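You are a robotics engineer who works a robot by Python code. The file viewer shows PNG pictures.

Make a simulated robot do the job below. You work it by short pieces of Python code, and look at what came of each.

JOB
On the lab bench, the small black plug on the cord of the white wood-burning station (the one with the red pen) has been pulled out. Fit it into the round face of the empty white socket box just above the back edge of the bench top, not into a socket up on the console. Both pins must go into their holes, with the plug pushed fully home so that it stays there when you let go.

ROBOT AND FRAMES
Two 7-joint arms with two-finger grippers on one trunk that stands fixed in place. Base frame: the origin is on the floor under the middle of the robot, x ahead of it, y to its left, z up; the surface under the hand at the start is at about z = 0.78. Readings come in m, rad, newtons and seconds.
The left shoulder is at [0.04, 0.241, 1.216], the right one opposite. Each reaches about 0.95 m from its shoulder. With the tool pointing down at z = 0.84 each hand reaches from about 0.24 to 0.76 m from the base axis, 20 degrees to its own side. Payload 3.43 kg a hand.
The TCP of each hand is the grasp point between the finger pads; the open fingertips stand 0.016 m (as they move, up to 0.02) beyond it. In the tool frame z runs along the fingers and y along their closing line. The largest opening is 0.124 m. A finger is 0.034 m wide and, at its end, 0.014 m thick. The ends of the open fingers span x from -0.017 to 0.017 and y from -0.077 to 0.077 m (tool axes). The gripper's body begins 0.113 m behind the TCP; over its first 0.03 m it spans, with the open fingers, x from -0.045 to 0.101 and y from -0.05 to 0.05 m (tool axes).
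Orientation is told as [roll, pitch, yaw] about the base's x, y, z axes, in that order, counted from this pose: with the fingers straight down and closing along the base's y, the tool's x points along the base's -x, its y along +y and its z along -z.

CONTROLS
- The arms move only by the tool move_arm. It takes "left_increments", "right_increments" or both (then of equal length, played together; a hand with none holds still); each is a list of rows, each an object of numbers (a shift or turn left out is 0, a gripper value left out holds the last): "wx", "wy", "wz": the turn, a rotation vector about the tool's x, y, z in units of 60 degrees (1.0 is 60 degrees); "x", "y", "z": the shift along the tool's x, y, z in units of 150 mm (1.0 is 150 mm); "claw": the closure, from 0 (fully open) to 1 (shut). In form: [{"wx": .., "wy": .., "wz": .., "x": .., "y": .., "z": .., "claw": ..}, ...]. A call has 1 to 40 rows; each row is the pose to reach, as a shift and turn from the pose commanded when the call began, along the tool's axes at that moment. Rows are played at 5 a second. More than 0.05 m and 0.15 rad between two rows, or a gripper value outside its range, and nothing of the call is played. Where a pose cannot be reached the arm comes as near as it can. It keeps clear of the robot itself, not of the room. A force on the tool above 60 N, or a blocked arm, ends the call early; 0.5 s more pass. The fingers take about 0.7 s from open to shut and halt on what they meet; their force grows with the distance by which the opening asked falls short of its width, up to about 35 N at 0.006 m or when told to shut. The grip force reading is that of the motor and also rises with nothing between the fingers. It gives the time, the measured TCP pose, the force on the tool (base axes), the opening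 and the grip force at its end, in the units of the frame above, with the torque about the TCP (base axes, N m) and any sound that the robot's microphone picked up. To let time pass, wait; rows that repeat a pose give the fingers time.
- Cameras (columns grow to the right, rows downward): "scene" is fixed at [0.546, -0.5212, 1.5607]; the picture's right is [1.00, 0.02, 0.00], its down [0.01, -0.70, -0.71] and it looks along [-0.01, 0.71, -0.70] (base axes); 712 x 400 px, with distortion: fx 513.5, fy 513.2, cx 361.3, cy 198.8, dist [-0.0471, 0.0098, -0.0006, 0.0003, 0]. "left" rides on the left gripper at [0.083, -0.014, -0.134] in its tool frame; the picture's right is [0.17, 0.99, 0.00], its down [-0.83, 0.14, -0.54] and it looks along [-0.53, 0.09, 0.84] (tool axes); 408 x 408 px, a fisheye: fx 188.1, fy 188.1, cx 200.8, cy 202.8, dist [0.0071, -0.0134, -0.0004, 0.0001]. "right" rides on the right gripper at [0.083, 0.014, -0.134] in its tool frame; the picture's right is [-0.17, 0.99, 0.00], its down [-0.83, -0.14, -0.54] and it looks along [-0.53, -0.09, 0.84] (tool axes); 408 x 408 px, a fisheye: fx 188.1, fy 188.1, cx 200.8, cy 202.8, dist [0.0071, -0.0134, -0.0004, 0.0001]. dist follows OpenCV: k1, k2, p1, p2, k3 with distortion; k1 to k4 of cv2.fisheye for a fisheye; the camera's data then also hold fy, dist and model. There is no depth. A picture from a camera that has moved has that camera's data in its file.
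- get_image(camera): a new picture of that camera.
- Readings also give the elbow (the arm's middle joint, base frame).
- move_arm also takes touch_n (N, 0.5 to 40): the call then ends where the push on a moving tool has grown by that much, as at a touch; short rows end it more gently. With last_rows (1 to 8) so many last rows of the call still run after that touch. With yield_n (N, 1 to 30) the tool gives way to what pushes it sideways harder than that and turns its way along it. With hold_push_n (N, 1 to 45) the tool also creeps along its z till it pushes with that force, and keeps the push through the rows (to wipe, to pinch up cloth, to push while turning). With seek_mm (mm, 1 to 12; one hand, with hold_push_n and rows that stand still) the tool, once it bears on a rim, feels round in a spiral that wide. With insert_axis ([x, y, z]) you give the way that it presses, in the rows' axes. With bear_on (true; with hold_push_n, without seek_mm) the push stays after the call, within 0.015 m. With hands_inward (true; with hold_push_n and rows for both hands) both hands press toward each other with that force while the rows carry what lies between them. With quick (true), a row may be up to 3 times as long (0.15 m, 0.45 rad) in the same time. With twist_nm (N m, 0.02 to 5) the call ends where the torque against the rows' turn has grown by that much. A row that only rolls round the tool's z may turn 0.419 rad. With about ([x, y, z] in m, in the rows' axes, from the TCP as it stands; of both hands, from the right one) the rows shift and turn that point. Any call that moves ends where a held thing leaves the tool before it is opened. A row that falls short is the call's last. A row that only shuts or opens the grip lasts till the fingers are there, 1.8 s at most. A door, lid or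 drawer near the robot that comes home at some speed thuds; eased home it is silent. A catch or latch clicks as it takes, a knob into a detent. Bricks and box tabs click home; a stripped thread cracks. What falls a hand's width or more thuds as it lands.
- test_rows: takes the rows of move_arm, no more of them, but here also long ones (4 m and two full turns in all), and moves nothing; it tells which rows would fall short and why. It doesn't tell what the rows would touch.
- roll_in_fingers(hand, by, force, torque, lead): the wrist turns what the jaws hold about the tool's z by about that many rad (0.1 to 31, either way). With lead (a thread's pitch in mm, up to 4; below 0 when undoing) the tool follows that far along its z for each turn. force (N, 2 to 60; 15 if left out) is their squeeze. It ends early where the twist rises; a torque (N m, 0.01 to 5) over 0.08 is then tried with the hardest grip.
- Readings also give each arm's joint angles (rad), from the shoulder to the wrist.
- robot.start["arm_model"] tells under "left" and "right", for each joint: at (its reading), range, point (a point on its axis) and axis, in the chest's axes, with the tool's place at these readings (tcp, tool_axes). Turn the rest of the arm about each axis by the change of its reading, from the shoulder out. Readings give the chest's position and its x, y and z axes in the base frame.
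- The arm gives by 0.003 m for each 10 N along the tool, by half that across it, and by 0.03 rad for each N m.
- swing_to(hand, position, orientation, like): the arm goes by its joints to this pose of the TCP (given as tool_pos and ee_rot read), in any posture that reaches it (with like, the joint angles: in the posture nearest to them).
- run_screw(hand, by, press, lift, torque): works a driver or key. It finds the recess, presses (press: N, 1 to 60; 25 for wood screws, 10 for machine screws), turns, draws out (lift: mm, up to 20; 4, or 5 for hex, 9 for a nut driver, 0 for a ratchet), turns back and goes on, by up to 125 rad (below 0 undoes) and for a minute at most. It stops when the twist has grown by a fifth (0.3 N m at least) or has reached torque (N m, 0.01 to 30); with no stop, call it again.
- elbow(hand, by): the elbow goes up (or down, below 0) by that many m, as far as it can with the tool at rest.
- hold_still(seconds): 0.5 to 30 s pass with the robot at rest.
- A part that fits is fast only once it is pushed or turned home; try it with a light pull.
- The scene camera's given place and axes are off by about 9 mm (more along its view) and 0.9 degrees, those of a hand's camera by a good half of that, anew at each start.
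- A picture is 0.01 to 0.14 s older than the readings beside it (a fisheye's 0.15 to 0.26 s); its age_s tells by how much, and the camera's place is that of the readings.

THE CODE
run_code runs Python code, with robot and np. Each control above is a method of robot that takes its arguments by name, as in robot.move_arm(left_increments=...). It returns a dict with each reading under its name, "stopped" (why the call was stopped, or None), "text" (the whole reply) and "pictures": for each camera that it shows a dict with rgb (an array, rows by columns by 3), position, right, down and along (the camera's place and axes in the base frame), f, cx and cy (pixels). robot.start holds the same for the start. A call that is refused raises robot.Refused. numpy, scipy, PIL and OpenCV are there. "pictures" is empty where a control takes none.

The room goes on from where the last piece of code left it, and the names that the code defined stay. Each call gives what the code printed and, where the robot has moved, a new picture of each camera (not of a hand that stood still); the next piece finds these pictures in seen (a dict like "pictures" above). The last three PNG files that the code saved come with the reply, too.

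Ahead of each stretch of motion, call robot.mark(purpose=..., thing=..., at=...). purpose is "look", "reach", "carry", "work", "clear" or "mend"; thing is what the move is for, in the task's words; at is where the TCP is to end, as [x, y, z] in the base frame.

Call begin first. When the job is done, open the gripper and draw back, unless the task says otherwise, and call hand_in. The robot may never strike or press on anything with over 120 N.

Request:
begin()

```text
The code runs in /workdir/runs/start0.
t: 0.0
left_tool_pos: [0.3769, 0.1757, 1.1491]
left_ee_rot: [-0.001, 0.001, 0.05]
left_force: [-1.0, -0.2, 0.0]
left_wrist_torque: [0.0, 0.0, 0.0]
left_finger_gap: 0.124
left_gripper_force: 0.1
left_joint angles: [1.85, 0.817, -1.325, 2.157, -1.993, 2.302, -2.513]
left_elbow: [0.3004, 0.487, 1.299]
right_tool_pos: [0.3259, -0.0949, 1.1773]
right_ee_rot: [0.001, 0.002, 0.047]
right_force: [-0.2, 0.3, 0.6]
right_wrist_torque: [0.0, 0.0, -0.01]
right_finger_gap: 0.1237
right_gripper_force: 0.0
right_joint angles: [1.939, 0.585, -1.293, 2.171, -1.817, 2.21, -2.286]
right_elbow: [0.3365, -0.4187, 1.3369]
chest position: [0.0001, -0.001, 1.2151]
chest axes: [[1.0, 0.0, 0.0], [0.0, 1.0, 0.0], [0.0, 0.0, 1.0]]
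at 0 s; pictures: scene, right, left
```

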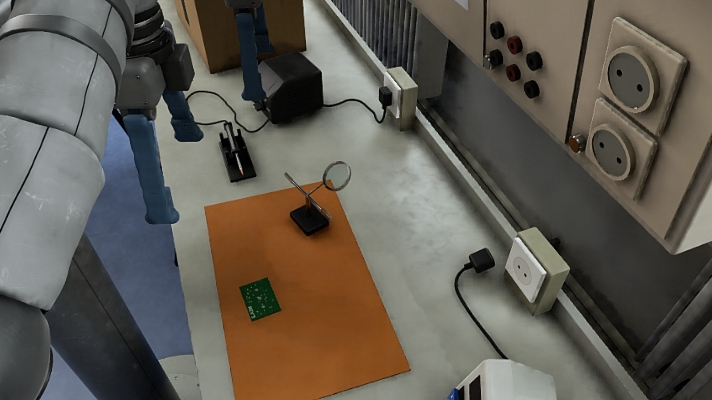

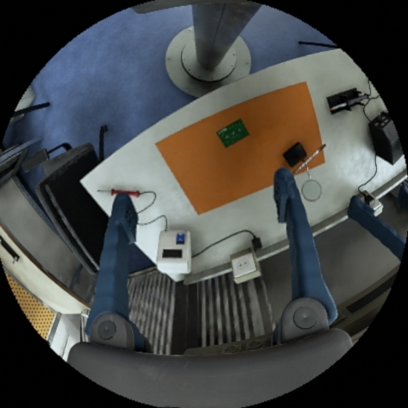

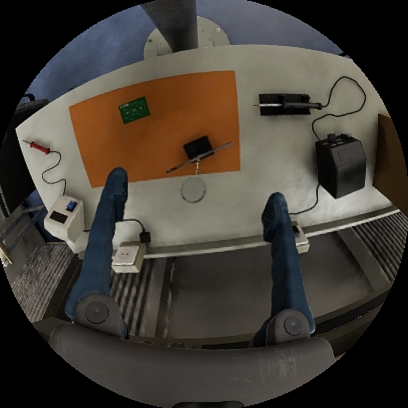

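```python
import cv2, json
from PIL import Image
S=robot.start
print(S.keys())
print(S['arm_model'])
for k,p in S['pictures'].items():
    print(k,{a:b for a,b in p.items() if a!='rgb'})
def crop(p,box,s,name):
    im=Image.fromarray(p['rgb'] if isinstance(p,dict) else p).crop(box)
    im=im.resize((int(im.width*s),int(im.height*s)),Image.BICUBIC); im.save(name)
P0=S['pictures']
crop(P0['scene'],(430,200,600,340),6,'a.png')
crop(P0['right'],(190,200,290,300),8,'b.png')
crop(P0['left'],(80,200,180,300),8,'c.png')
```

```text
dict_keys(['stopped', 'text', 't', 'left_tool_pos', 'left_ee_rot', 'left_force', 'left_wrist_torque', 'left_finger_gap', 'left_gripper_force', 'left_joint angles', 'left_elbow', 'right_tool_pos', 'right_ee_rot', 'right_force', 'right_wrist_torque', 'right_finger_gap', 'right_gripper_force', 'right_joint angles', 'right_elbow', 'chest position', 'chest axes', 'pictures', 'arm_model'])
{'left': {'at': [1.8497, 0.81612, -1.32558, 2.15635, -1.99282, 2.30226, -2.51397], 'range': [[-1.15192, 2.96706], [-0.40143, 2.56563], [-2.56563, 2.56563], [0.03491, 2.51327], [-2.86234, 2.86234], [-2.86234, 2.86234], [-3.00197, 3.00197]], 'point': [[0.04, 0.1683, 0.0], [0.04, 0.2412, 0.0], [0.1124, 0.3213, 0.0207], [0.3004, 0.4873, 0.0825], [0.3437, 0.3929, 0.1216], [0.3768, 0.1765, 0.1788], [0.3767, 0.1764, 0.1238]], 'axis': [[0.0, -1.0, 0.0], [-0.2754, 0.0, 0.9613], [-0.6586, -0.7284, -0.1887], [0.4371, -0.1663, -0.8839], [-0.1464, 0.9565, -0.2524], [0.4728, 0.7268, 0.4983], [0.0009, 0.002, 1.0]], 'slides': [False, False, False, False, False, False, False], 'tcp': [0.3766, 0.1761, -0.0662], 'tool_axes': [[-0.9987, -0.0507, 0.001], [-0.0507, 0.9987, -0.0019], [-0.0009, -0.002, -1.0]]}, 'right': {'at': [1.93889, 0.58451, -1.29311, 2.17084, -1.81759, 2.21046, -2.28568],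 'range': [[-1.15192, 2.96706], [-0.40143, 2.56563], [-2.56563, 2.56563], [0.03491, 2.51327], [-2.86234, 2.86234], [-2.86234, 2.86234], [-3.00197, 3.00197]], 'point': [[0.04, -0.1684, 0.0], [0.04, -0.2413, 0.0], [0.1255, -0.3019, 0.033], [0.3374, -0.4183, 0.1239], [0.3525, -0.3147, 0.1607], [0.3271, -0.0945, 0.2058], [0.3271, -0.0944, 0.1508]], 'axis': [[0.0, -1.0, 0.0], [0.3598, 0.0, -0.933], [0.7782, -0.5517, 0.3001], [-0.4872, -0.2287, 0.8428], [-0.1122, 0.9735, 0.1993], [-0.6803, 0.5374, -0.4985], [-0.0011, 0.0018, -1.0]], 'slides': [False, False, False, False, False, False, False], 'tcp': [0.3268, -0.094, -0.0392], 'tool_axes': [[-0.9989, -0.0466, 0.001], [-0.0466, 0.9989, 0.0018], [-0.0011, 0.0018, -1.0]]}}
scene {'position': array([ 0.546 , -0.5212,  1.5607]), 'right': array([0.9998, 0.0183, 0.    ]), 'down': array([ 0.0128, -0.7008, -0.7132]), 'along': array([-0.013 ,  0.7131, -0.7009]), 'f': 513.5, 'cx': 361.3, 'cy': 198.8, 'fy': 513.2, 'dist': array([-0.0471,  0.0098, -0.0006,  0.0003,  0.    ]), 'model': 'radial', 'age_s': 0.051}
right {'position': array([ 0.2437, -0.0837,  1.3098]), 'right': array([0.1192, 0.9928, 0.0034]), 'down': array([ 0.8369, -0.1023,  0.5377]), 'along': array([ 0.5342, -0.0613, -0.8431]), 'f': 188.1, 'cx': 200.8, 'cy': 202.8, 'fy': 188.1, 'dist': array([ 0.0071, -0.0134, -0.0004,  0.0001]), 'model': 'fisheye', 'age_s': 0.198}
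left {'position': array([0.2948, 0.1576, 1.2842]), 'right': array([-0.2163,  0.9763, -0.001 ]), 'down': array([0.8233, 0.1829, 0.5373]), 'along': array([ 0.5248,  0.1154, -0.8434]), 'f': 188.1, 'cx': 200.8, 'cy': 202.8, 'fy': 188.1, 'dist': array([ 0.0071, -0.0134, -0.0004,  0.0001]), 'model': 'fisheye', 'age_s': 0.242}
at 0 s; pictures: a.png, b.png, c.png
```

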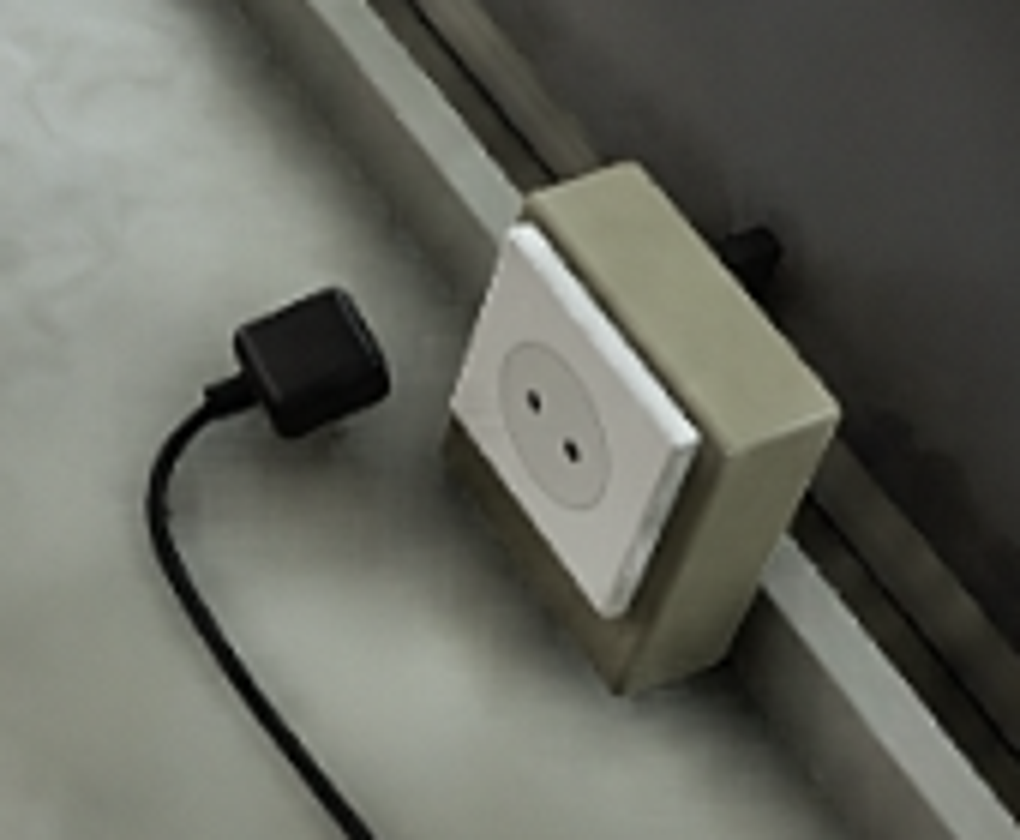

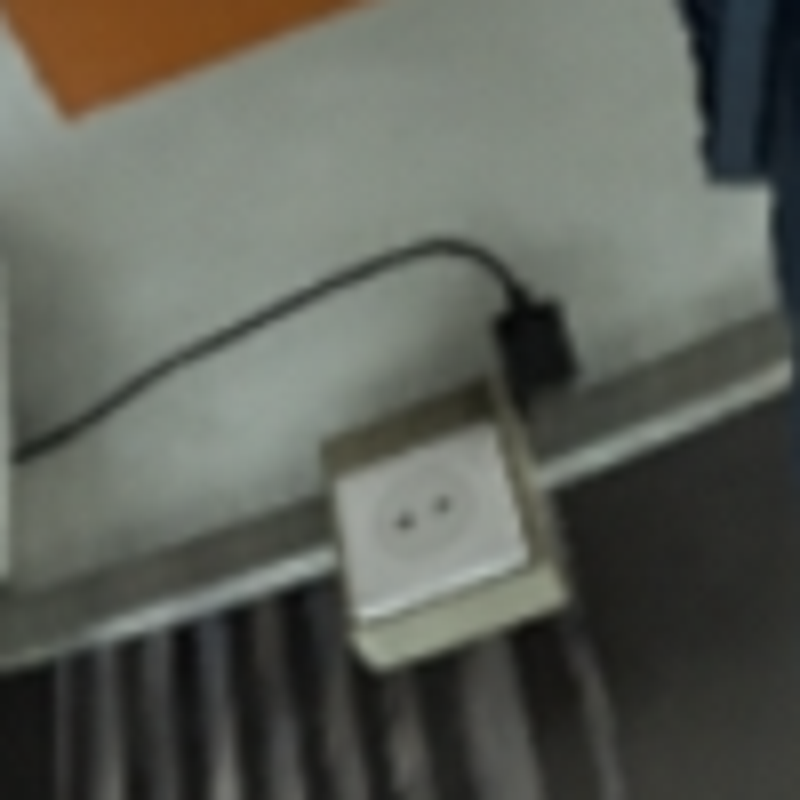

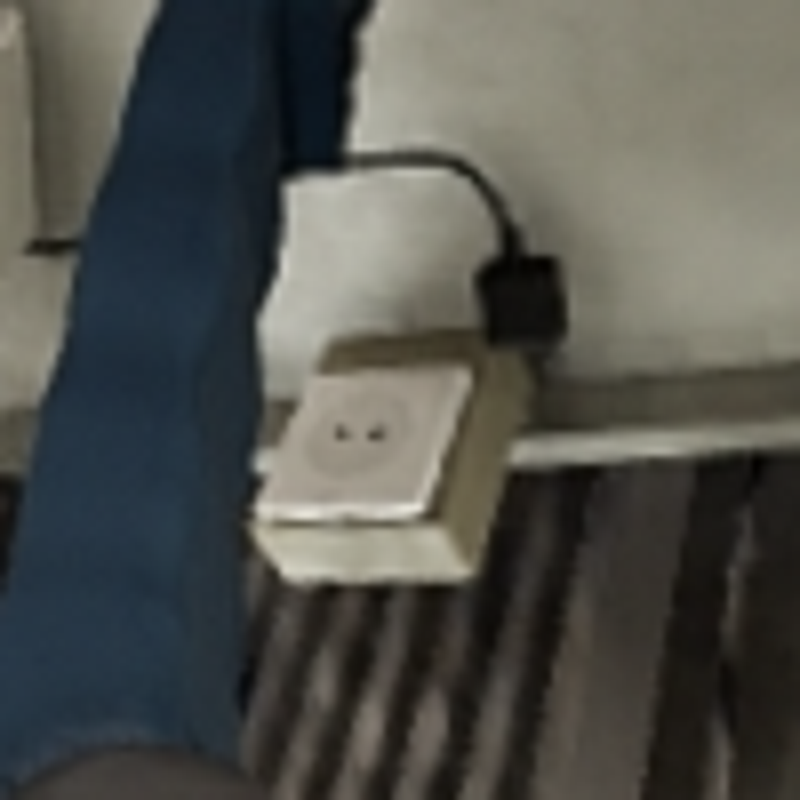

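```python
def ray(p,uv):
    uv=np.array(uv,float).reshape(-1,1,2)
    K=np.array([[p['f'],0,p['cx']],[0,p['fy'],p['cy']],[0,0,1.]])
    if p['model']=='fisheye':
        x=(uv[:,0,0]-p['cx'])/p['f']; y=(uv[:,0,1]-p['cy'])/p['fy']
        rd=np.hypot(x,y); th=rd.copy(); k=p['dist']
        for _ in range(20):
            th=rd/(1+k[0]*th**2+k[1]*th**4+k[2]*th**6+k[3]*th**8)
        d=np.stack([np.sin(th)*x/rd,np.sin(th)*y/rd,np.cos(th)],1)
    else:
        n=cv2.undistortPoints(uv,K,np.array(p['dist']))[:,0]
        d=np.c_[n,np.ones(len(n))]; d/=np.linalg.norm(d,axis=1)[:,None]
    Rm=np.stack([p['right'],p['down'],p['along']],1)
    d=d@Rm.T
    return d[0] if len(d)==1 else d
def proj(p,X):
    X=np.array(X,float).reshape(-1,3)
    Rm=np.stack([p['right'],p['down'],p['along']],1)
    c=(X-p['position'])@Rm
    k=p['dist']
    if p['model']=='fisheye':
        r=np.hypot(c[:,0],c[:,1]); th=np.arctan2(r,c[:,2])
        rd=th*(1+k[0]*th**2+k[1]*th**4+k[2]*th**6+k[3]*th**8)
        u=p['cx']+p['f']*rd*c[:,0]/r; v=p['cy']+p['fy']*rd*c[:,1]/r
    else:
        x=c[:,0]/c[:,2]; y=c[:,1]/c[:,2]; r2=x*x+y*y
        m=1+k[0]*r2+k[1]*r2**2+k[4]*r2**3
        xd=x*m+2*k[2]*x*y+k[3]*(r2+2*x*x); yd=y*m+k[2]*(r2+2*y*y)+2*k[3]*x*y
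        u=p['cx']+p['f']*xd; v=p['cy']+p['fy']*yd
    o=np.stack([u,v],1)
    return o[0] if len(o)==1 else o
def onz(p,uv,z):
    d=ray(p,uv); return p['position']+d*(z-p['position'][2])/d[2]
def tri(obs):
    A=np.zeros((3,3));b=np.zeros(3)
    for p,uv in obs:
        d=ray(p,uv);M=np.eye(3)-np.outer(d,d);A+=M;b+=M@p['position']
    X=np.linalg.solve(A,b)
    return X,[np.round(proj(p,X)-uv,1) for p,uv in obs]
def avg(cam,n=8):
    ps=[robot.get_image(camera=cam)['pictures'][cam] for _ in range(n)]
    p=dict(ps[-1]); p['f32']=np.mean([q['rgb'].astype(np.float32) for q in ps],0); p['rgb']=np.clip(p['f32']+.5,0,255).astype(np.uint8)
    return p
def un(box,s,uv): return np.array([box[0]+(uv[0]+.5)/s-.5,box[1]+(uv[1]+.5)/s-.5])
np.set_printoptions(precision=4,suppress=True)
A0={c:avg(c,6) for c in ['scene','right','left']}
bs,br,bl=(430,200),(190,200),(80,200)
pts={'holeL':((533,401),(443,504),(377,433)),'holeR':((571,450),(404,521),(342,432)),
 'plateTL':((512,232),(527,560),(425,512)),'plateTR':((680,447),(358,612),(255,512)),
 'plateBL':((451,410),(494,423),(468,367)),'plateBR':((607,617),(335,478),(314,372)),
 'plug':((312,360),(538,345),(522,303)),'relief':((215,400),(518,290),(510,232))}
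for k,(a,b,c) in pts.items():
    print(k,*tri([(A0['scene'],un(bs,6,a)),(A0['right'],un(br,8,b)),(A0['left'],un(bl,8,c))]))
for k,(a,b,c) in {'mat1':((410,370),(198,214),(91,187)),'mat2':((205,207),(306,82),(235,70)),'mat3':((331,180),(325,163),(241,171))}.items():
    print(k,*tri([(A0['scene'],a),(A0['right'],b),(A0['left'],c)]))
def gam(p,g=0.6): return (255*(p['f32']/255)**g).astype(np.uint8)
crop(gam(A0['scene']),(455,235,515,285),16,'a.png')
crop(gam(A0['scene']),(360,55,430,135),12,'b.png')
crop(A0['scene'],(0,0,712,400),2,'c.png')
```

```text
holeL [0.798  0.0136 0.8795] [array([-0.8,  0.5]), array([-0.2,  1. ]), array([ 0.5, -0.5])]
holeR [ 0.8053 -0.0037  0.8794] [array([-0.7,  0.8]), array([0. , 0.6]), array([ 0.3, -0.1])]
plateTL [0.7916 0.0443 0.9195] [array([ 0.4, -0.9]), array([-0.2,  0.3]), array([ 0.1, -0.7])]
plateTR [ 0.8193 -0.0314  0.9195] [array([-0.6,  0. ]), array([-0.3,  1. ]), array([ 0.5, -0.7])]
plateBL [0.7894 0.0439 0.8391] [array([-0.2, -0.4]), array([-0.4,  0.6]), array([ 0.4, -0.5])]
plateBR [ 0.8185 -0.031   0.8383] [array([-1. ,  1.1]), array([0.1, 0.7]), array([ 0.4, -0.1])]
plug [0.7516 0.066  0.8306] [array([-0.9,  0.8]), array([-0. ,  1.1]), array([ 0.5, -0.5])]
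relief [0.7224 0.0572 0.8212] [array([-1. ,  1.1]), array([0.1, 0.9]), array([ 0.4, -0.2])]
mat1 [ 0.6128 -0.1359  0.8015] [array([-1.9,  1.1]), array([-0.,  1.]), array([0.6, 0. ])]
mat2 [0.206  0.2215 0.799 ] [array([0.1, 0.6]), array([0.6, 0.5]), array([-0.2, -0.6])]
mat3 [0.4647 0.3106 0.7992] [array([0.2, 0.2]), array([0.4, 0.9]), array([ 0. , -1.2])]
at 0 s; pictures: a.png, b.png, c.png
```

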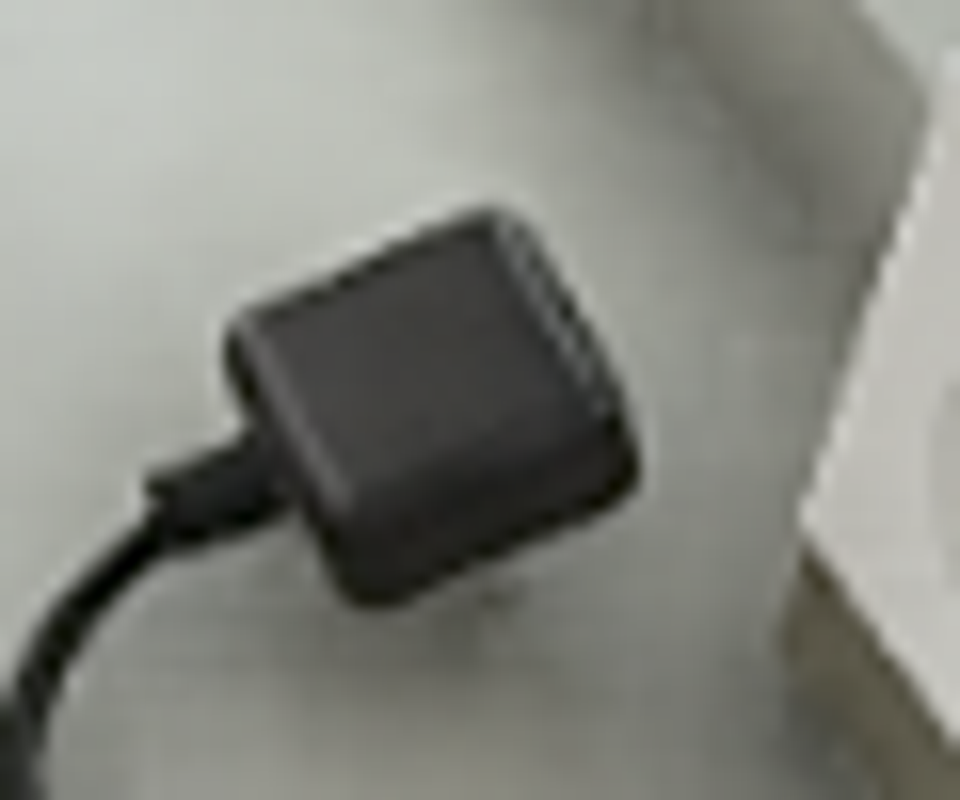

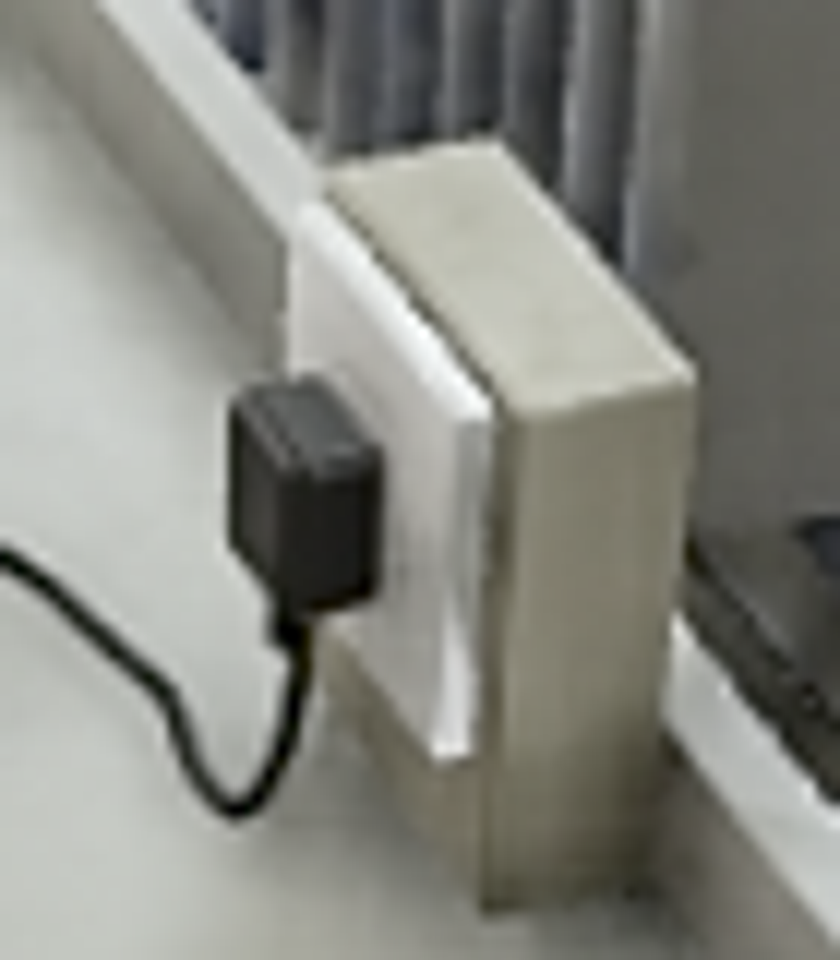

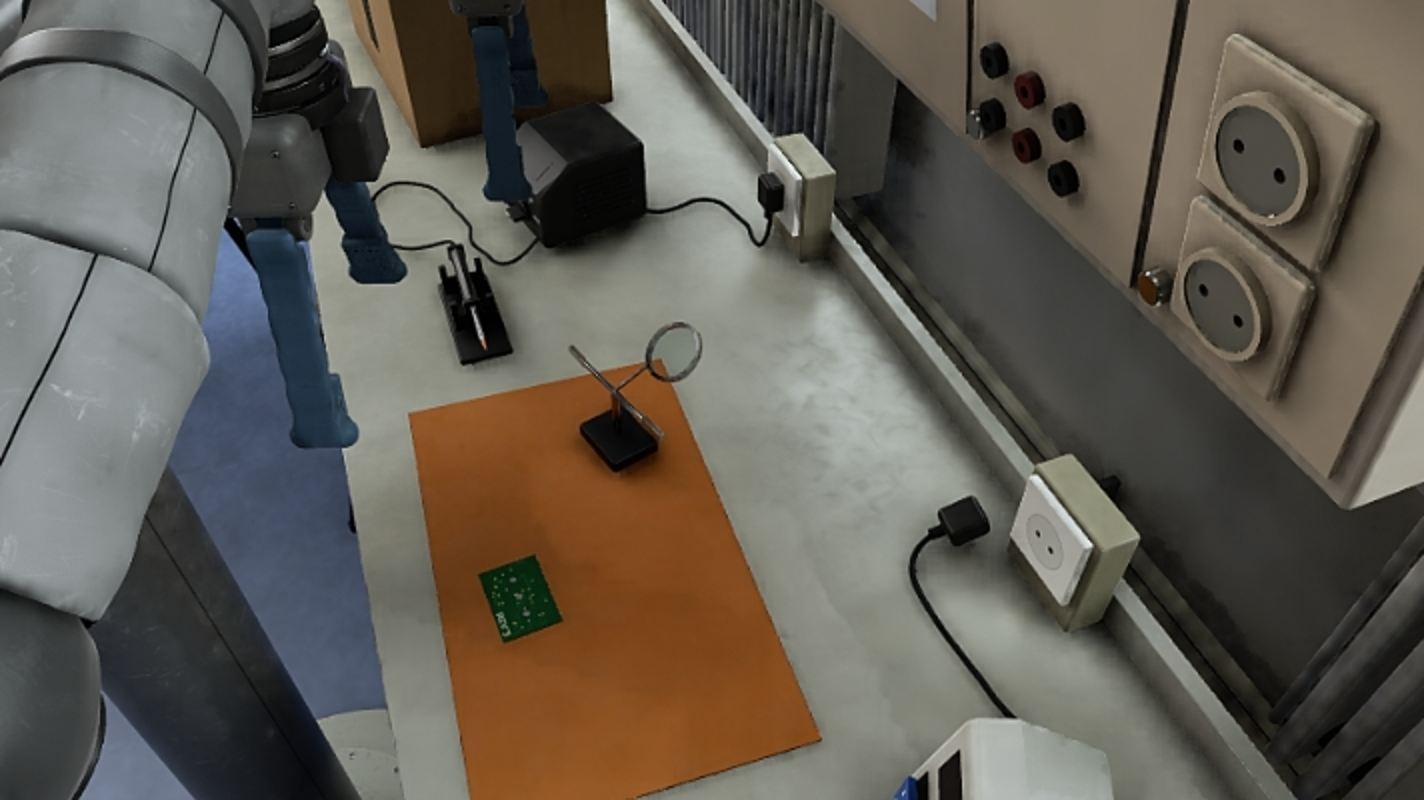

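```python
crop(gam(A0['right'],0.7),(130,130,408,408),4,'a.png')
crop(gam(A0['left'],0.7),(0,120,290,380),4,'b.png')
ims=[Image.fromarray(gam(A0['right'])).crop((242,228,272,258)).resize((720,720),Image.BICUBIC),Image.fromarray(gam(A0['left'])).crop((130,222,160,252)).resize((720,720),Image.BICUBIC)]
o=Image.new('RGB',(1440,720));o.paste(ims[0],(0,0));o.paste(ims[1],(720,0));o.save('c.png')
```

```text
at 0 s; pictures: a.png, b.png, c.png
```

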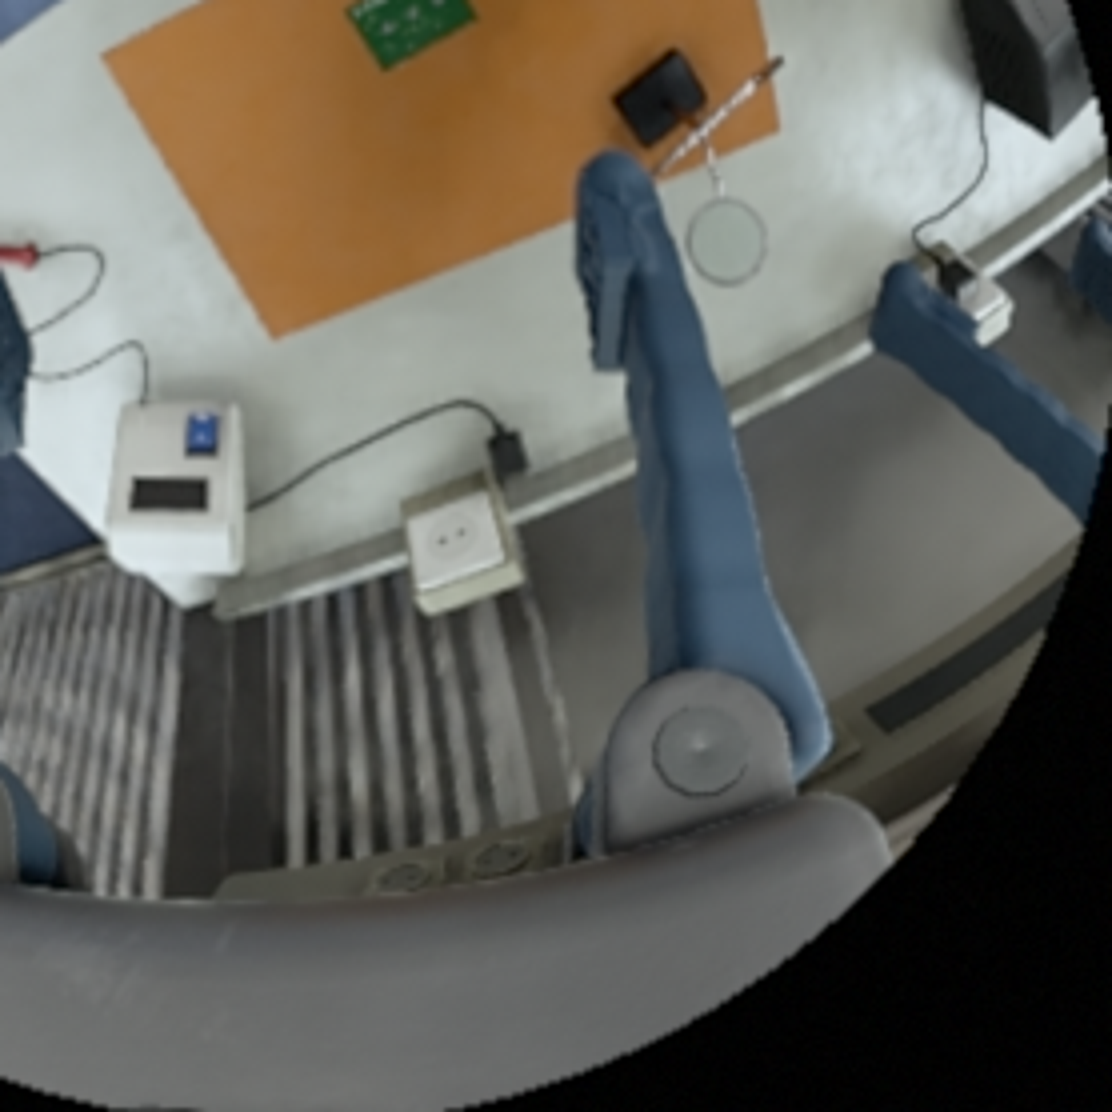

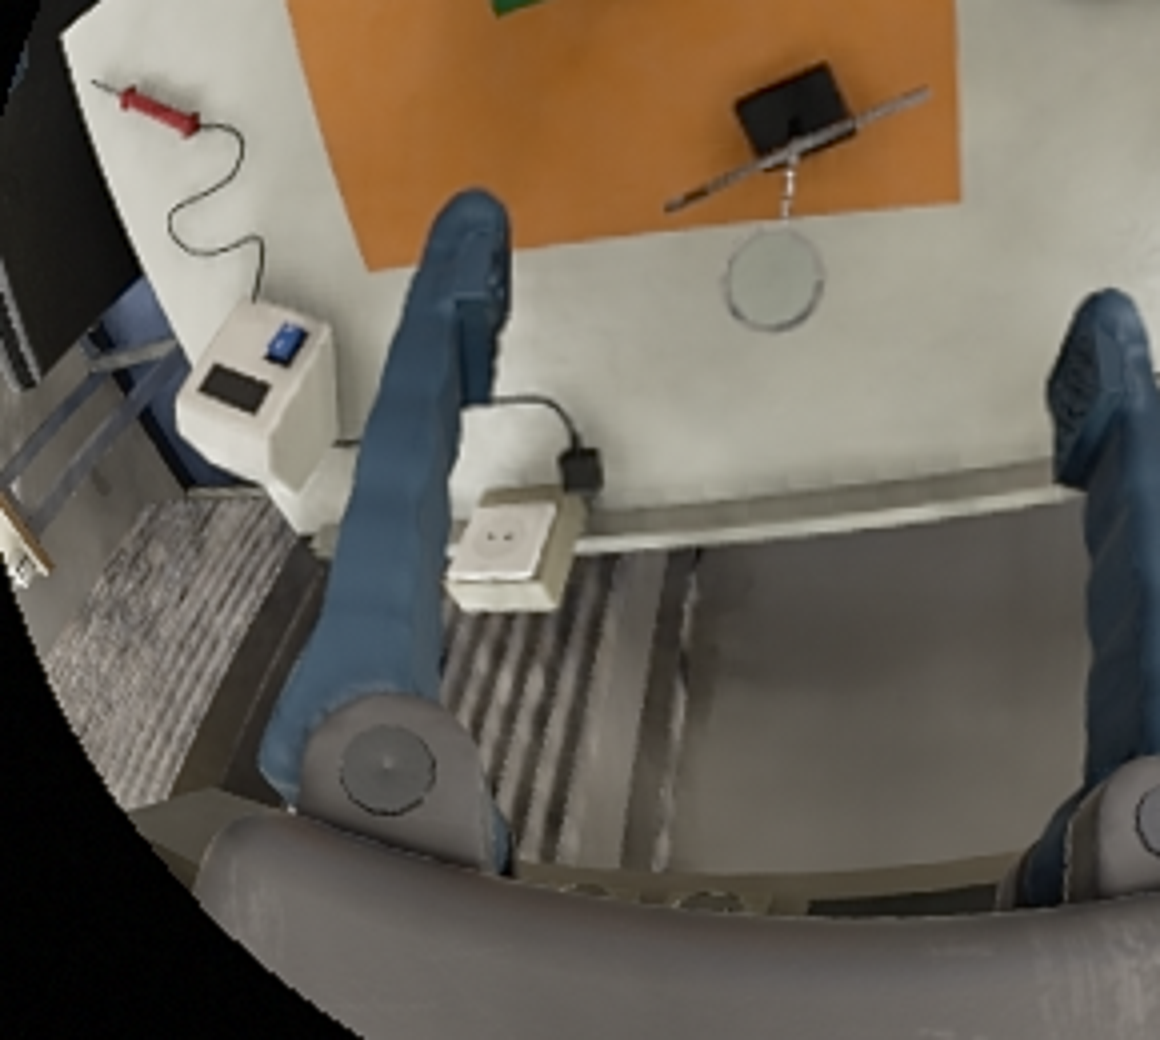

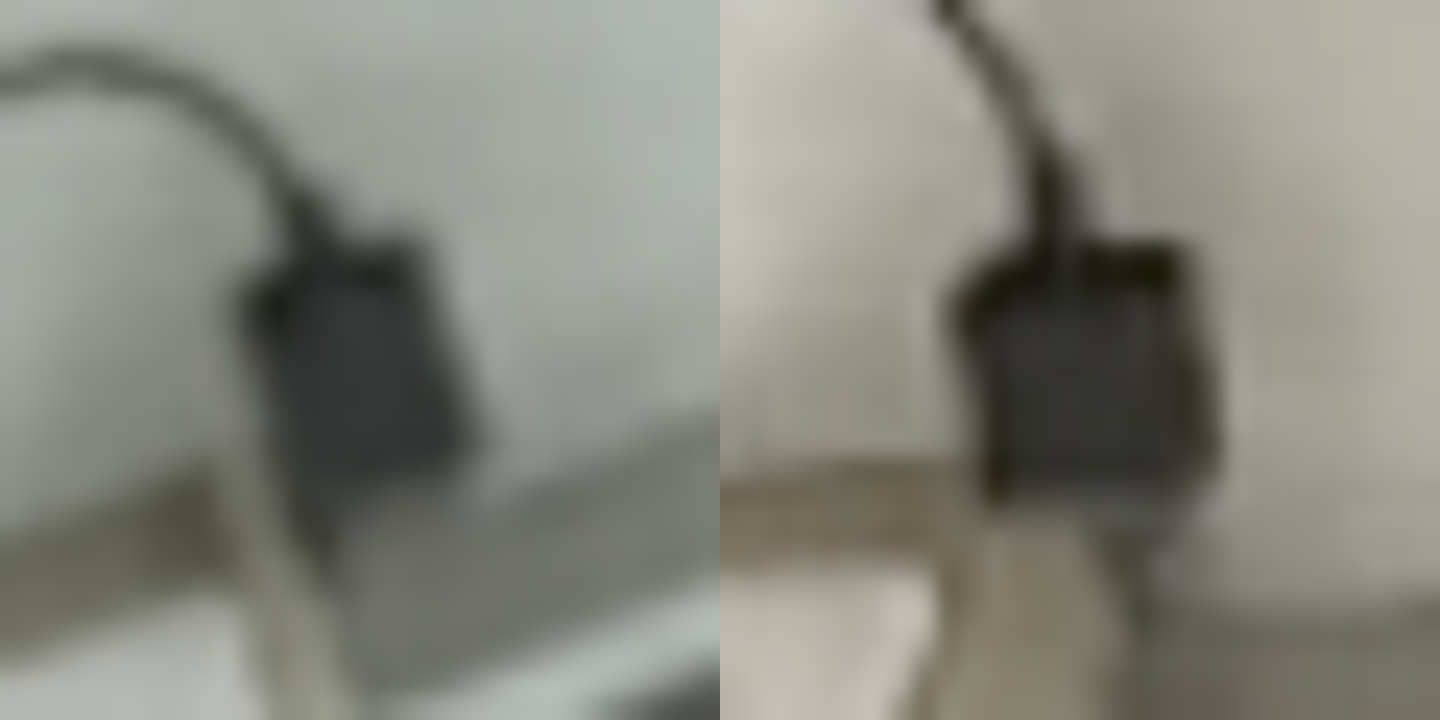

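```python
from scipy.spatial.transform import Rotation as Rot
from scipy.optimize import least_squares
sc=lambda u,v:(A0['scene'],un((0,0),2,(u,v)))
rr=lambda u,v:(A0['right'],un((130,130),4,(u,v)))
ll=lambda u,v:(A0['left'],un((0,120),4,(u,v)))
T={'console corner':[sc(1349,508),rr(228,877)],'console sock low':[sc(1217,303),rr(405,877)],
'magn':[sc(674,352),rr(726,240),ll(774,278)],'bar1':[sc(572,348),rr(782,60),ll(928,92)],'bar2':[sc(662,436),ll(666,209)],
'station top front L':[sc(968,720),rr(236,538),ll(266,440)],
'box top FR':[(A0['scene'],un(bs,6,(728,452))),rr(418,601),ll(447,585)],
'box top BR':[(A0['scene'],un(bs,6,(838,412))),rr(428,615),ll(463,611)],
'box top BL':[(A0['scene'],un(bs,6,(632,162))),rr(523,580),ll(556,610)],
'box bot FR':[(A0['scene'],un(bs,6,(622,695))),rr(401,501),ll(484,491)],
'pcb':[sc(505,641),rr(385,70),ll(496,14)],
'plug2':[sc(768,191),rr(955,277)]}
for k,o in T.items(): print(k,*tri(o))
# cord on table
for uv in [(490,412),(470,402),(445,405),(400,425),(330,460),(290,487),(250,510)]: print('cord r',onz(*rr(*uv),0.802))
for uv in [(920,545),(912,570),(925,605),(965,660),(1012,717)]: print('cord s',onz(*sc(*uv),0.802))
for uv in [(560,408),(520,398),(340,443)]: print('cord l',onz(*ll(*uv),0.802))
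# back rail direction
print(onz(*sc(832,262),0.8),onz(*sc(1005,492),0.8),onz(*sc(1105,620),0.8),onz(*sc(1240,795),0.8))
```

```text
console corner [ 0.8495 -0.1983  1.1703] [array([-0.5,  1.4]), array([0.3, 0.4])]
console sock low [ 0.8204 -0.0643  1.1867] [array([-1.1,  4.1]), array([1. , 1.2])]
magn [0.4864 0.1835 0.9243] [array([-0.7,  1.1]), array([0.4, 1.2]), array([ 0.4, -0.6])]
bar1 [0.3787 0.247  0.8712] [array([-0.5,  0.9]), array([0.5, 1.1]), array([ 0.3, -0.8])]
bar2 [0.4784 0.1156 0.8851] [array([-0.4,  0.2]), array([0.1, 0.4])]
station top front L [ 0.7052 -0.1798  0.9285] [array([ 0.7, -2. ]), array([-1., -1.]), array([0.1, 0.6])]
box top FR [ 0.8318 -0.0333  0.9231] [array([ 0.3, -1.2]), array([-0.5, -0.1]), array([ 0.2, -0.1])]
box top BR [ 0.863  -0.0219  0.9234] [array([-0. , -0.2]), array([-0.1,  0.6]), array([ 0.2, -0.6])]
box top BL [0.8274 0.0656 0.9231] [array([-0.5,  0.1]), array([-0.2,  0.9]), array([ 0.5, -0.7])]
box bot FR [ 0.8299 -0.0345  0.806 ] [array([-0.9,  0.6]), array([-0.2,  1. ]), array([ 0.5, -0.5])]
pcb [ 0.3784 -0.0363  0.8102] [array([16.2, -8.4]), array([-2.4, -3.7]), array([-3. , -6.1])]
plug2 [0.5793 0.5171 0.8794] [array([-0.4,  2. ]), array([0.9, 0.7])]
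cord r [0.7185 0.0524 0.802 ]
cord r [0.7031 0.0327 0.802 ]
cord r [0.7032 0.0094 0.802 ]
cord r [ 0.7218 -0.0325  0.802 ]
cord r [ 0.7583 -0.1003  0.802 ]
cord r [ 0.7913 -0.1425  0.802 ]
cord r [ 0.8212 -0.1868  0.802 ]
cord s [0.717  0.0606 0.802 ]
cord s [0.7065 0.0323 0.802 ]
cord s [ 0.7137 -0.0052  0.802 ]
cord s [ 0.7409 -0.0599  0.802 ]
cord s [ 0.7713 -0.1119  0.802 ]
cord l [0.7136 0.0377 0.802 ]
cord l [0.7115 0.0017 0.802 ]
cord l [ 0.8208 -0.197   0.802 ]
[0.6607 0.4927 0.8   ] [0.8077 0.1277 0.8   ] [ 0.8699 -0.0176  0.8   ] [ 0.9368 -0.1755  0.8   ]
at 0 s; pictures: none, as the robot has not moved
```

```python
AM=S['arm_model']; CH=np.array([0,0,1.2158])
def fk(h,q,allp=False):
    m=AM[h]; R=np.eye(3); t=np.zeros(3); P=[]
    for i in range(7):
        a=np.array(m['axis'][i]);a=a/np.linalg.norm(a);p=np.array(m['point'][i])
        P.append(R@p+t+CH)
        Ri=Rot.from_rotvec(a*(q[i]-m['at'][i])).as_matrix()
        t=t+R@(p-Ri@p); R=R@Ri
    X=R@np.array(m['tcp'])+t+CH; Rt=R@np.array(m['tool_axes']).T
    return (X,Rt,P) if allp else (X,Rt)
R0=np.diag([-1.,1,-1])
def rpy2R(e): return Rot.from_euler('xyz',e).as_matrix()@R0
def R2rpy(R): return Rot.from_matrix(R@R0.T).as_euler('xyz')
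def ik(h,X,R,q0,w=0.003):
    lo,hi=np.array(AM[h]['range']).T
    def f(q):
        x,r=fk(h,q); return np.r_[x-X,0.3*Rot.from_matrix(r@R.T).as_rotvec(),w*(q-q0)]
    s=least_squares(f,np.clip(q0,lo+1e-3,hi-1e-3),bounds=(lo,hi)); return s.x,np.linalg.norm(s.fun[:6])
def toolR(yaw,a,roll=0):
    return Rot.from_euler('z',yaw,degrees=True).as_matrix()@Rot.from_euler('y',-a,degrees=True).as_matrix()@R0@Rot.from_euler('z',roll,degrees=True).as_matrix()
plug=np.array([0.7516,0.066,0.83]); sock=np.array([0.8017,0.005,0.8795]); yw=22
ex=np.array([np.cos(np.radians(yw)),np.sin(np.radians(yw)),0]);ey=np.array([-ex[1],ex[0],0]);ez=np.array([0,0,1.])
for h in ['left','right']:
    for a in [10,15,20,25,45,55]:
        q,e=ik(h,plug,toolR(yw,a),np.array(AM[h]['at'])); print(h,a,q,round(e,4),fk(h,q,1)[2][3])
    q,e=ik(h,plug,toolR(yw,48),np.array(AM[h]['at']))
    for s in np.linspace(0,1,5)[1:]:
        q,e=ik(h,plug*(1-s)+s*(sock-0.012*ex),toolR(yw,48+8*s,-180*s),q); print('  roll',s,q,round(e,4),fk(h,q,1)[2][3])
```

```text
left 10 [ 1.3541 -0.1771 -1.5448  0.1965 -2.2265  1.4607 -2.764 ] 0.0093 [0.387  0.1459 1.1403]
left 15 [ 1.3452 -0.1001 -1.5673  0.396  -2.312   1.4381 -2.6039] 0.0007 [0.3923 0.1735 1.1351]
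left 20 [ 1.3352 -0.008  -1.5877  0.6271 -2.4277  1.4273 -2.4262] 0.0003 [0.3958 0.207  1.1299]
left 25 [ 1.3246  0.0404 -1.6078  0.7666 -2.5382  1.4178 -2.294 ] 0.0002 [0.396  0.2248 1.1252]
left 45 [ 1.3478  0.0884 -1.8567  1.0429 -2.8623  1.3925 -1.8229] 0.0001 [0.3965 0.2436 1.126 ]
left 55 [ 1.4447  0.0078 -2.1786  1.0814 -2.8623  1.3558 -1.5045] 0.0001 [0.4014 0.2184 1.152 ]
  roll 0.25 [ 1.388   0.0159 -1.9652  0.9961 -2.8623  1.376  -0.9403] 0.0001 [0.3985 0.2181 1.1374]
  roll 0.5 [ 1.3924 -0.0424 -1.9736  0.9224 -2.8623  1.3713 -0.1604] 0.0001 [0.3968 0.1969 1.1391]
  roll 0.75 [ 1.3916 -0.1042 -1.9786  0.8356 -2.8623  1.3604  0.6142] 0.0001 [0.3934 0.1745 1.1392]
  roll 1.0 [ 1.384  -0.1722 -1.9795  0.7298 -2.8623  1.3404  1.3825] 0.0 [0.3875 0.1501 1.1375]
right 10 [ 1.4987 -0.1849 -2.1411  0.5889 -1.5797  1.1155 -3.002 ] 0.0513 [ 0.393  -0.148   1.1734]
right 15 [ 1.4848 -0.1844 -2.1313  0.5721 -1.585   1.0587 -3.002 ] 0.034 [ 0.3925 -0.1481  1.1688]
right 20 [ 1.4666 -0.1822 -2.1109  0.5538 -1.6007  1.0014 -3.002 ] 0.017 [ 0.3917 -0.1485  1.1629]
right 25 [ 1.3976 -0.1518 -1.8881  0.5488 -1.858   1.0078 -3.002 ] 0.0013 [ 0.3905 -0.1565  1.1446]
right 45 [ 1.2379  0.1019 -1.6398  1.0369 -2.6668  0.8512 -2.4195] 0.0001 [ 0.3867 -0.2475  1.0937]
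right 55 [ 1.4864  0.0247 -2.2397  1.1106 -2.8623  0.6051 -1.5178] 0.0054 [ 0.4038 -0.2258  1.1656]
  roll 0.25 [ 1.3826  0.1311 -1.9278  1.1025 -2.6803  0.6831 -2.8284] 0.0 [ 0.3984 -0.2601  1.1364]
  roll 0.5 [ 1.6152  0.0245 -2.3988  1.1278 -2.7022  0.4672 -3.002 ] 0.0001 [ 0.4073 -0.2291  1.2091]
  roll 0.75 [ 1.5619 -0.0431 -2.5656  0.7089 -2.8623 -0.1914 -3.002 ] 0.0967 [ 0.4049 -0.2085  1.1864]
  roll 1.0 [ 1.4548 -0.1589 -2.5656  0.0349 -2.8623 -1.1381 -3.002 ] 0.2061 [ 0.3935 -0.1665  1.1482]
at 0 s; pictures: none, as the robot has not moved
```

```python
from scipy.spatial.transform import Slerp
last=S
def pose(r=None,h='left'):
    r=r or last; return np.array(r[h+'_tool_pos']),rpy2R(r[h+'_ee_rot'])
def rows_from(poses,claws=None,base=None):
    X0,Rb=base or pose(); rows=[]
    for i,(X,R) in enumerate(poses):
        d=Rb.T@(X-X0)/0.15; w=Rot.from_matrix(Rb.T@R).as_rotvec()/np.radians(60)
        r=dict(x=float(d[0]),y=float(d[1]),z=float(d[2]),wx=float(w[0]),wy=float(w[1]),wz=float(w[2]))
        if claws is not None: r['claw']=float(claws[i])
        rows.append(r)
    return rows
ss=lambda n:(lambda s:s*s*(3-2*s))(np.arange(1,n+1)/n)
def line(X1,R1,n,base=None):
    X0,Rb=base or pose(); sl=Slerp([0,1],Rot.from_matrix([Rb,R1]))
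    return [(X0+(X1-X0)*s,sl(s).as_matrix()) for s in ss(n)]
def show(r):
    print('\n'.join(l for l in r['text'].split('\n') if not l.startswith(('right','chest'))))
Rg=toolR(22,45); Xp=plug-0.065*Rg[:,2]
rows=rows_from(line(Xp,Rg,16),0.5*ss(16))
t=robot.test_rows(left_increments=rows); print(t['text'])
```

```text
every row is in reach
at 0 s; pictures: scene
```

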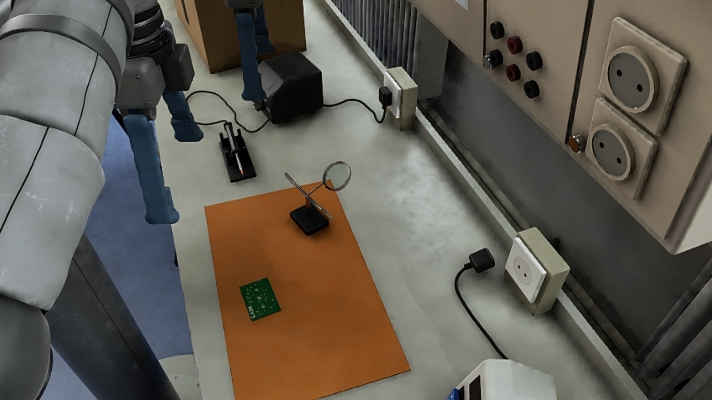

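```python
robot.mark(purpose='reach',thing='small black plug',at=Xp.tolist())
last=robot.move_arm(left_increments=rows); show(last)
A1={c:avg(c,6) for c in ['scene','left','right']}; r1=last
crop(gam(A1['left'],0.7),(80,110,300,330),5,'a.png')
crop(gam(A1['scene'],0.7),(400,200,600,340),6,'b.png')
```

```text
t: 4.0
left_tool_pos: [0.7094, 0.0484, 0.8769]
left_ee_rot: [-0.005, -0.783, 0.385]
left_force: [1.0, -0.8, -1.8]
left_wrist_torque: [0.03, 0.02, -0.02]
left_finger_gap: 0.0613
left_gripper_force: 0.0
left_joint angles: [1.59, 0.082, -2.103, 1.306, -2.662, 1.431, -1.616]
left_elbow: [0.4087, 0.2447, 1.2061]
left joints allow a turn about the tool's z of: [1.571, -4.712]
at 4 s; pictures: scene, left, a.png, b.png
```

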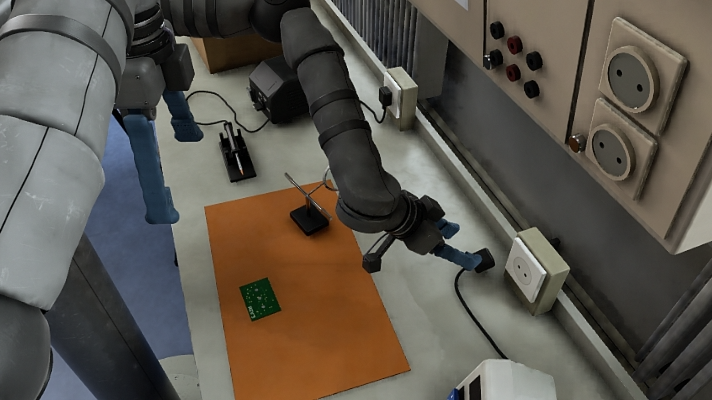

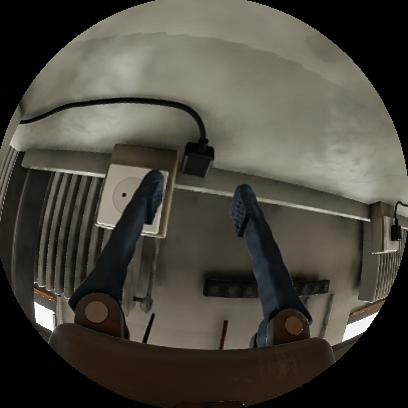

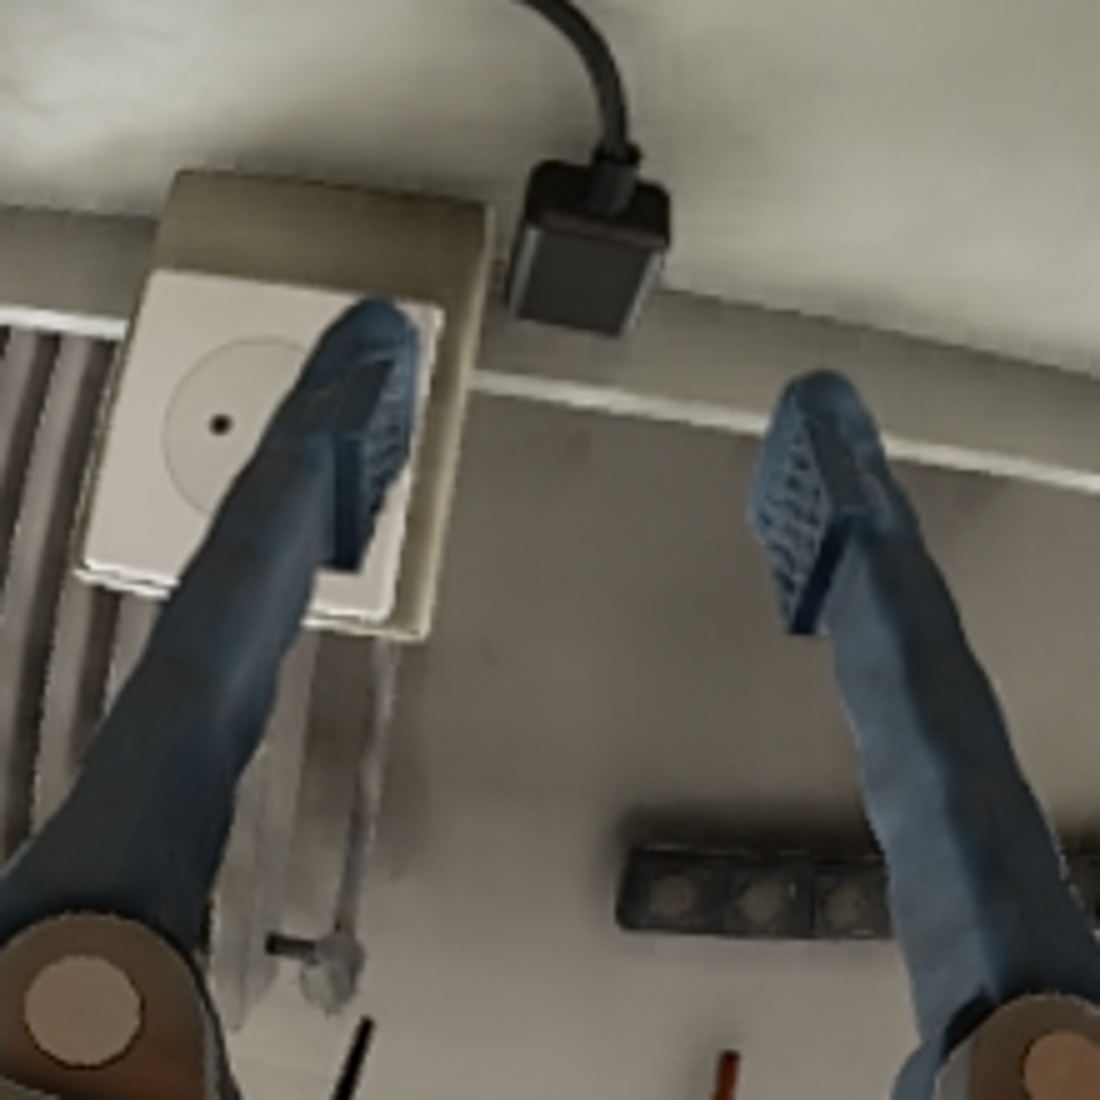

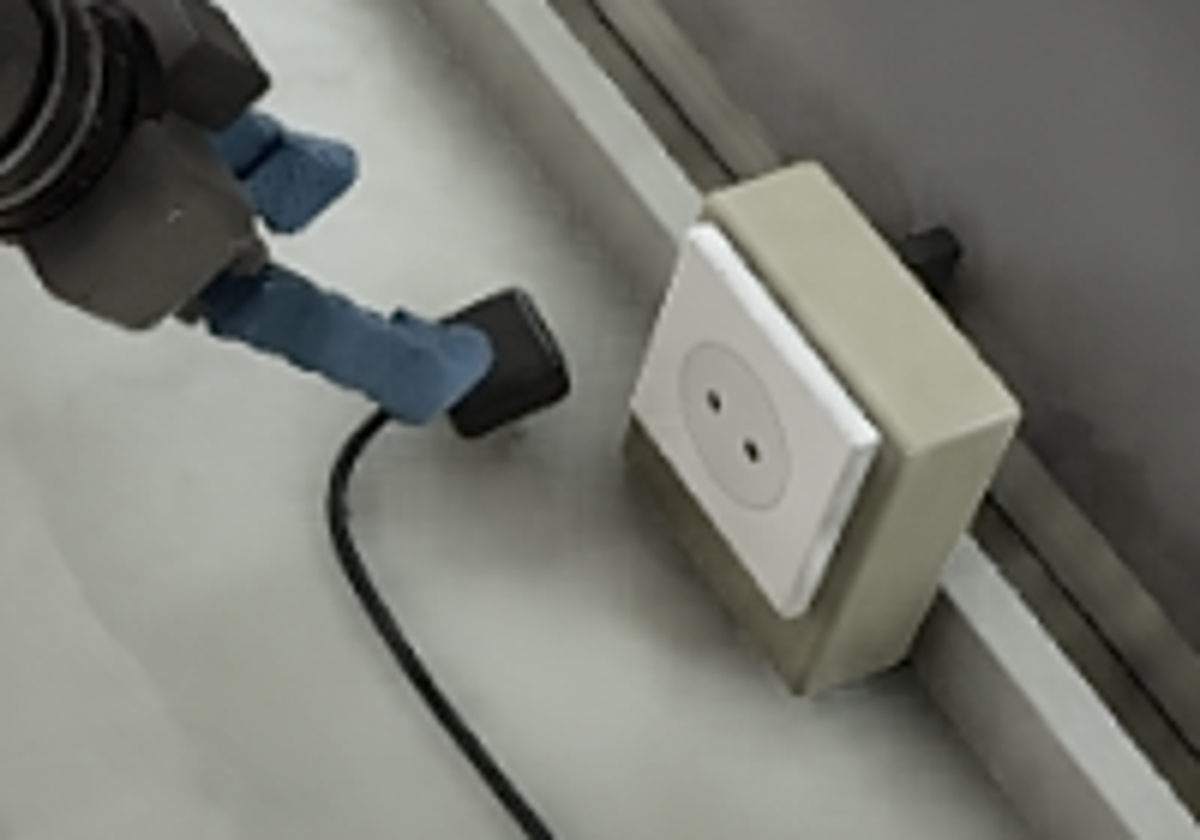

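```python
crop(gam(A1['left'],0.5),(172,128,228,184),18,'a.png')
crop(gam(A1['left'],0.7),(85,135,195,245),10,'b.png')
print({a:b for a,b in A1['left'].items() if a not in('rgb','f32')})
```

```text
{'position': array([ 0.5728, -0.0207,  0.9126]), 'right': array([-0.4766,  0.8712, -0.1178]), 'down': array([0.1417, 0.2083, 0.9678]), 'along': array([ 0.8677,  0.4445, -0.2227]), 'f': 188.1, 'cx': 200.8, 'cy': 202.8, 'fy': 188.1, 'dist': array([ 0.0071, -0.0134, -0.0004,  0.0001]), 'model': 'fisheye', 'age_s': 0.227}
at 4 s; pictures: a.png, b.png
```

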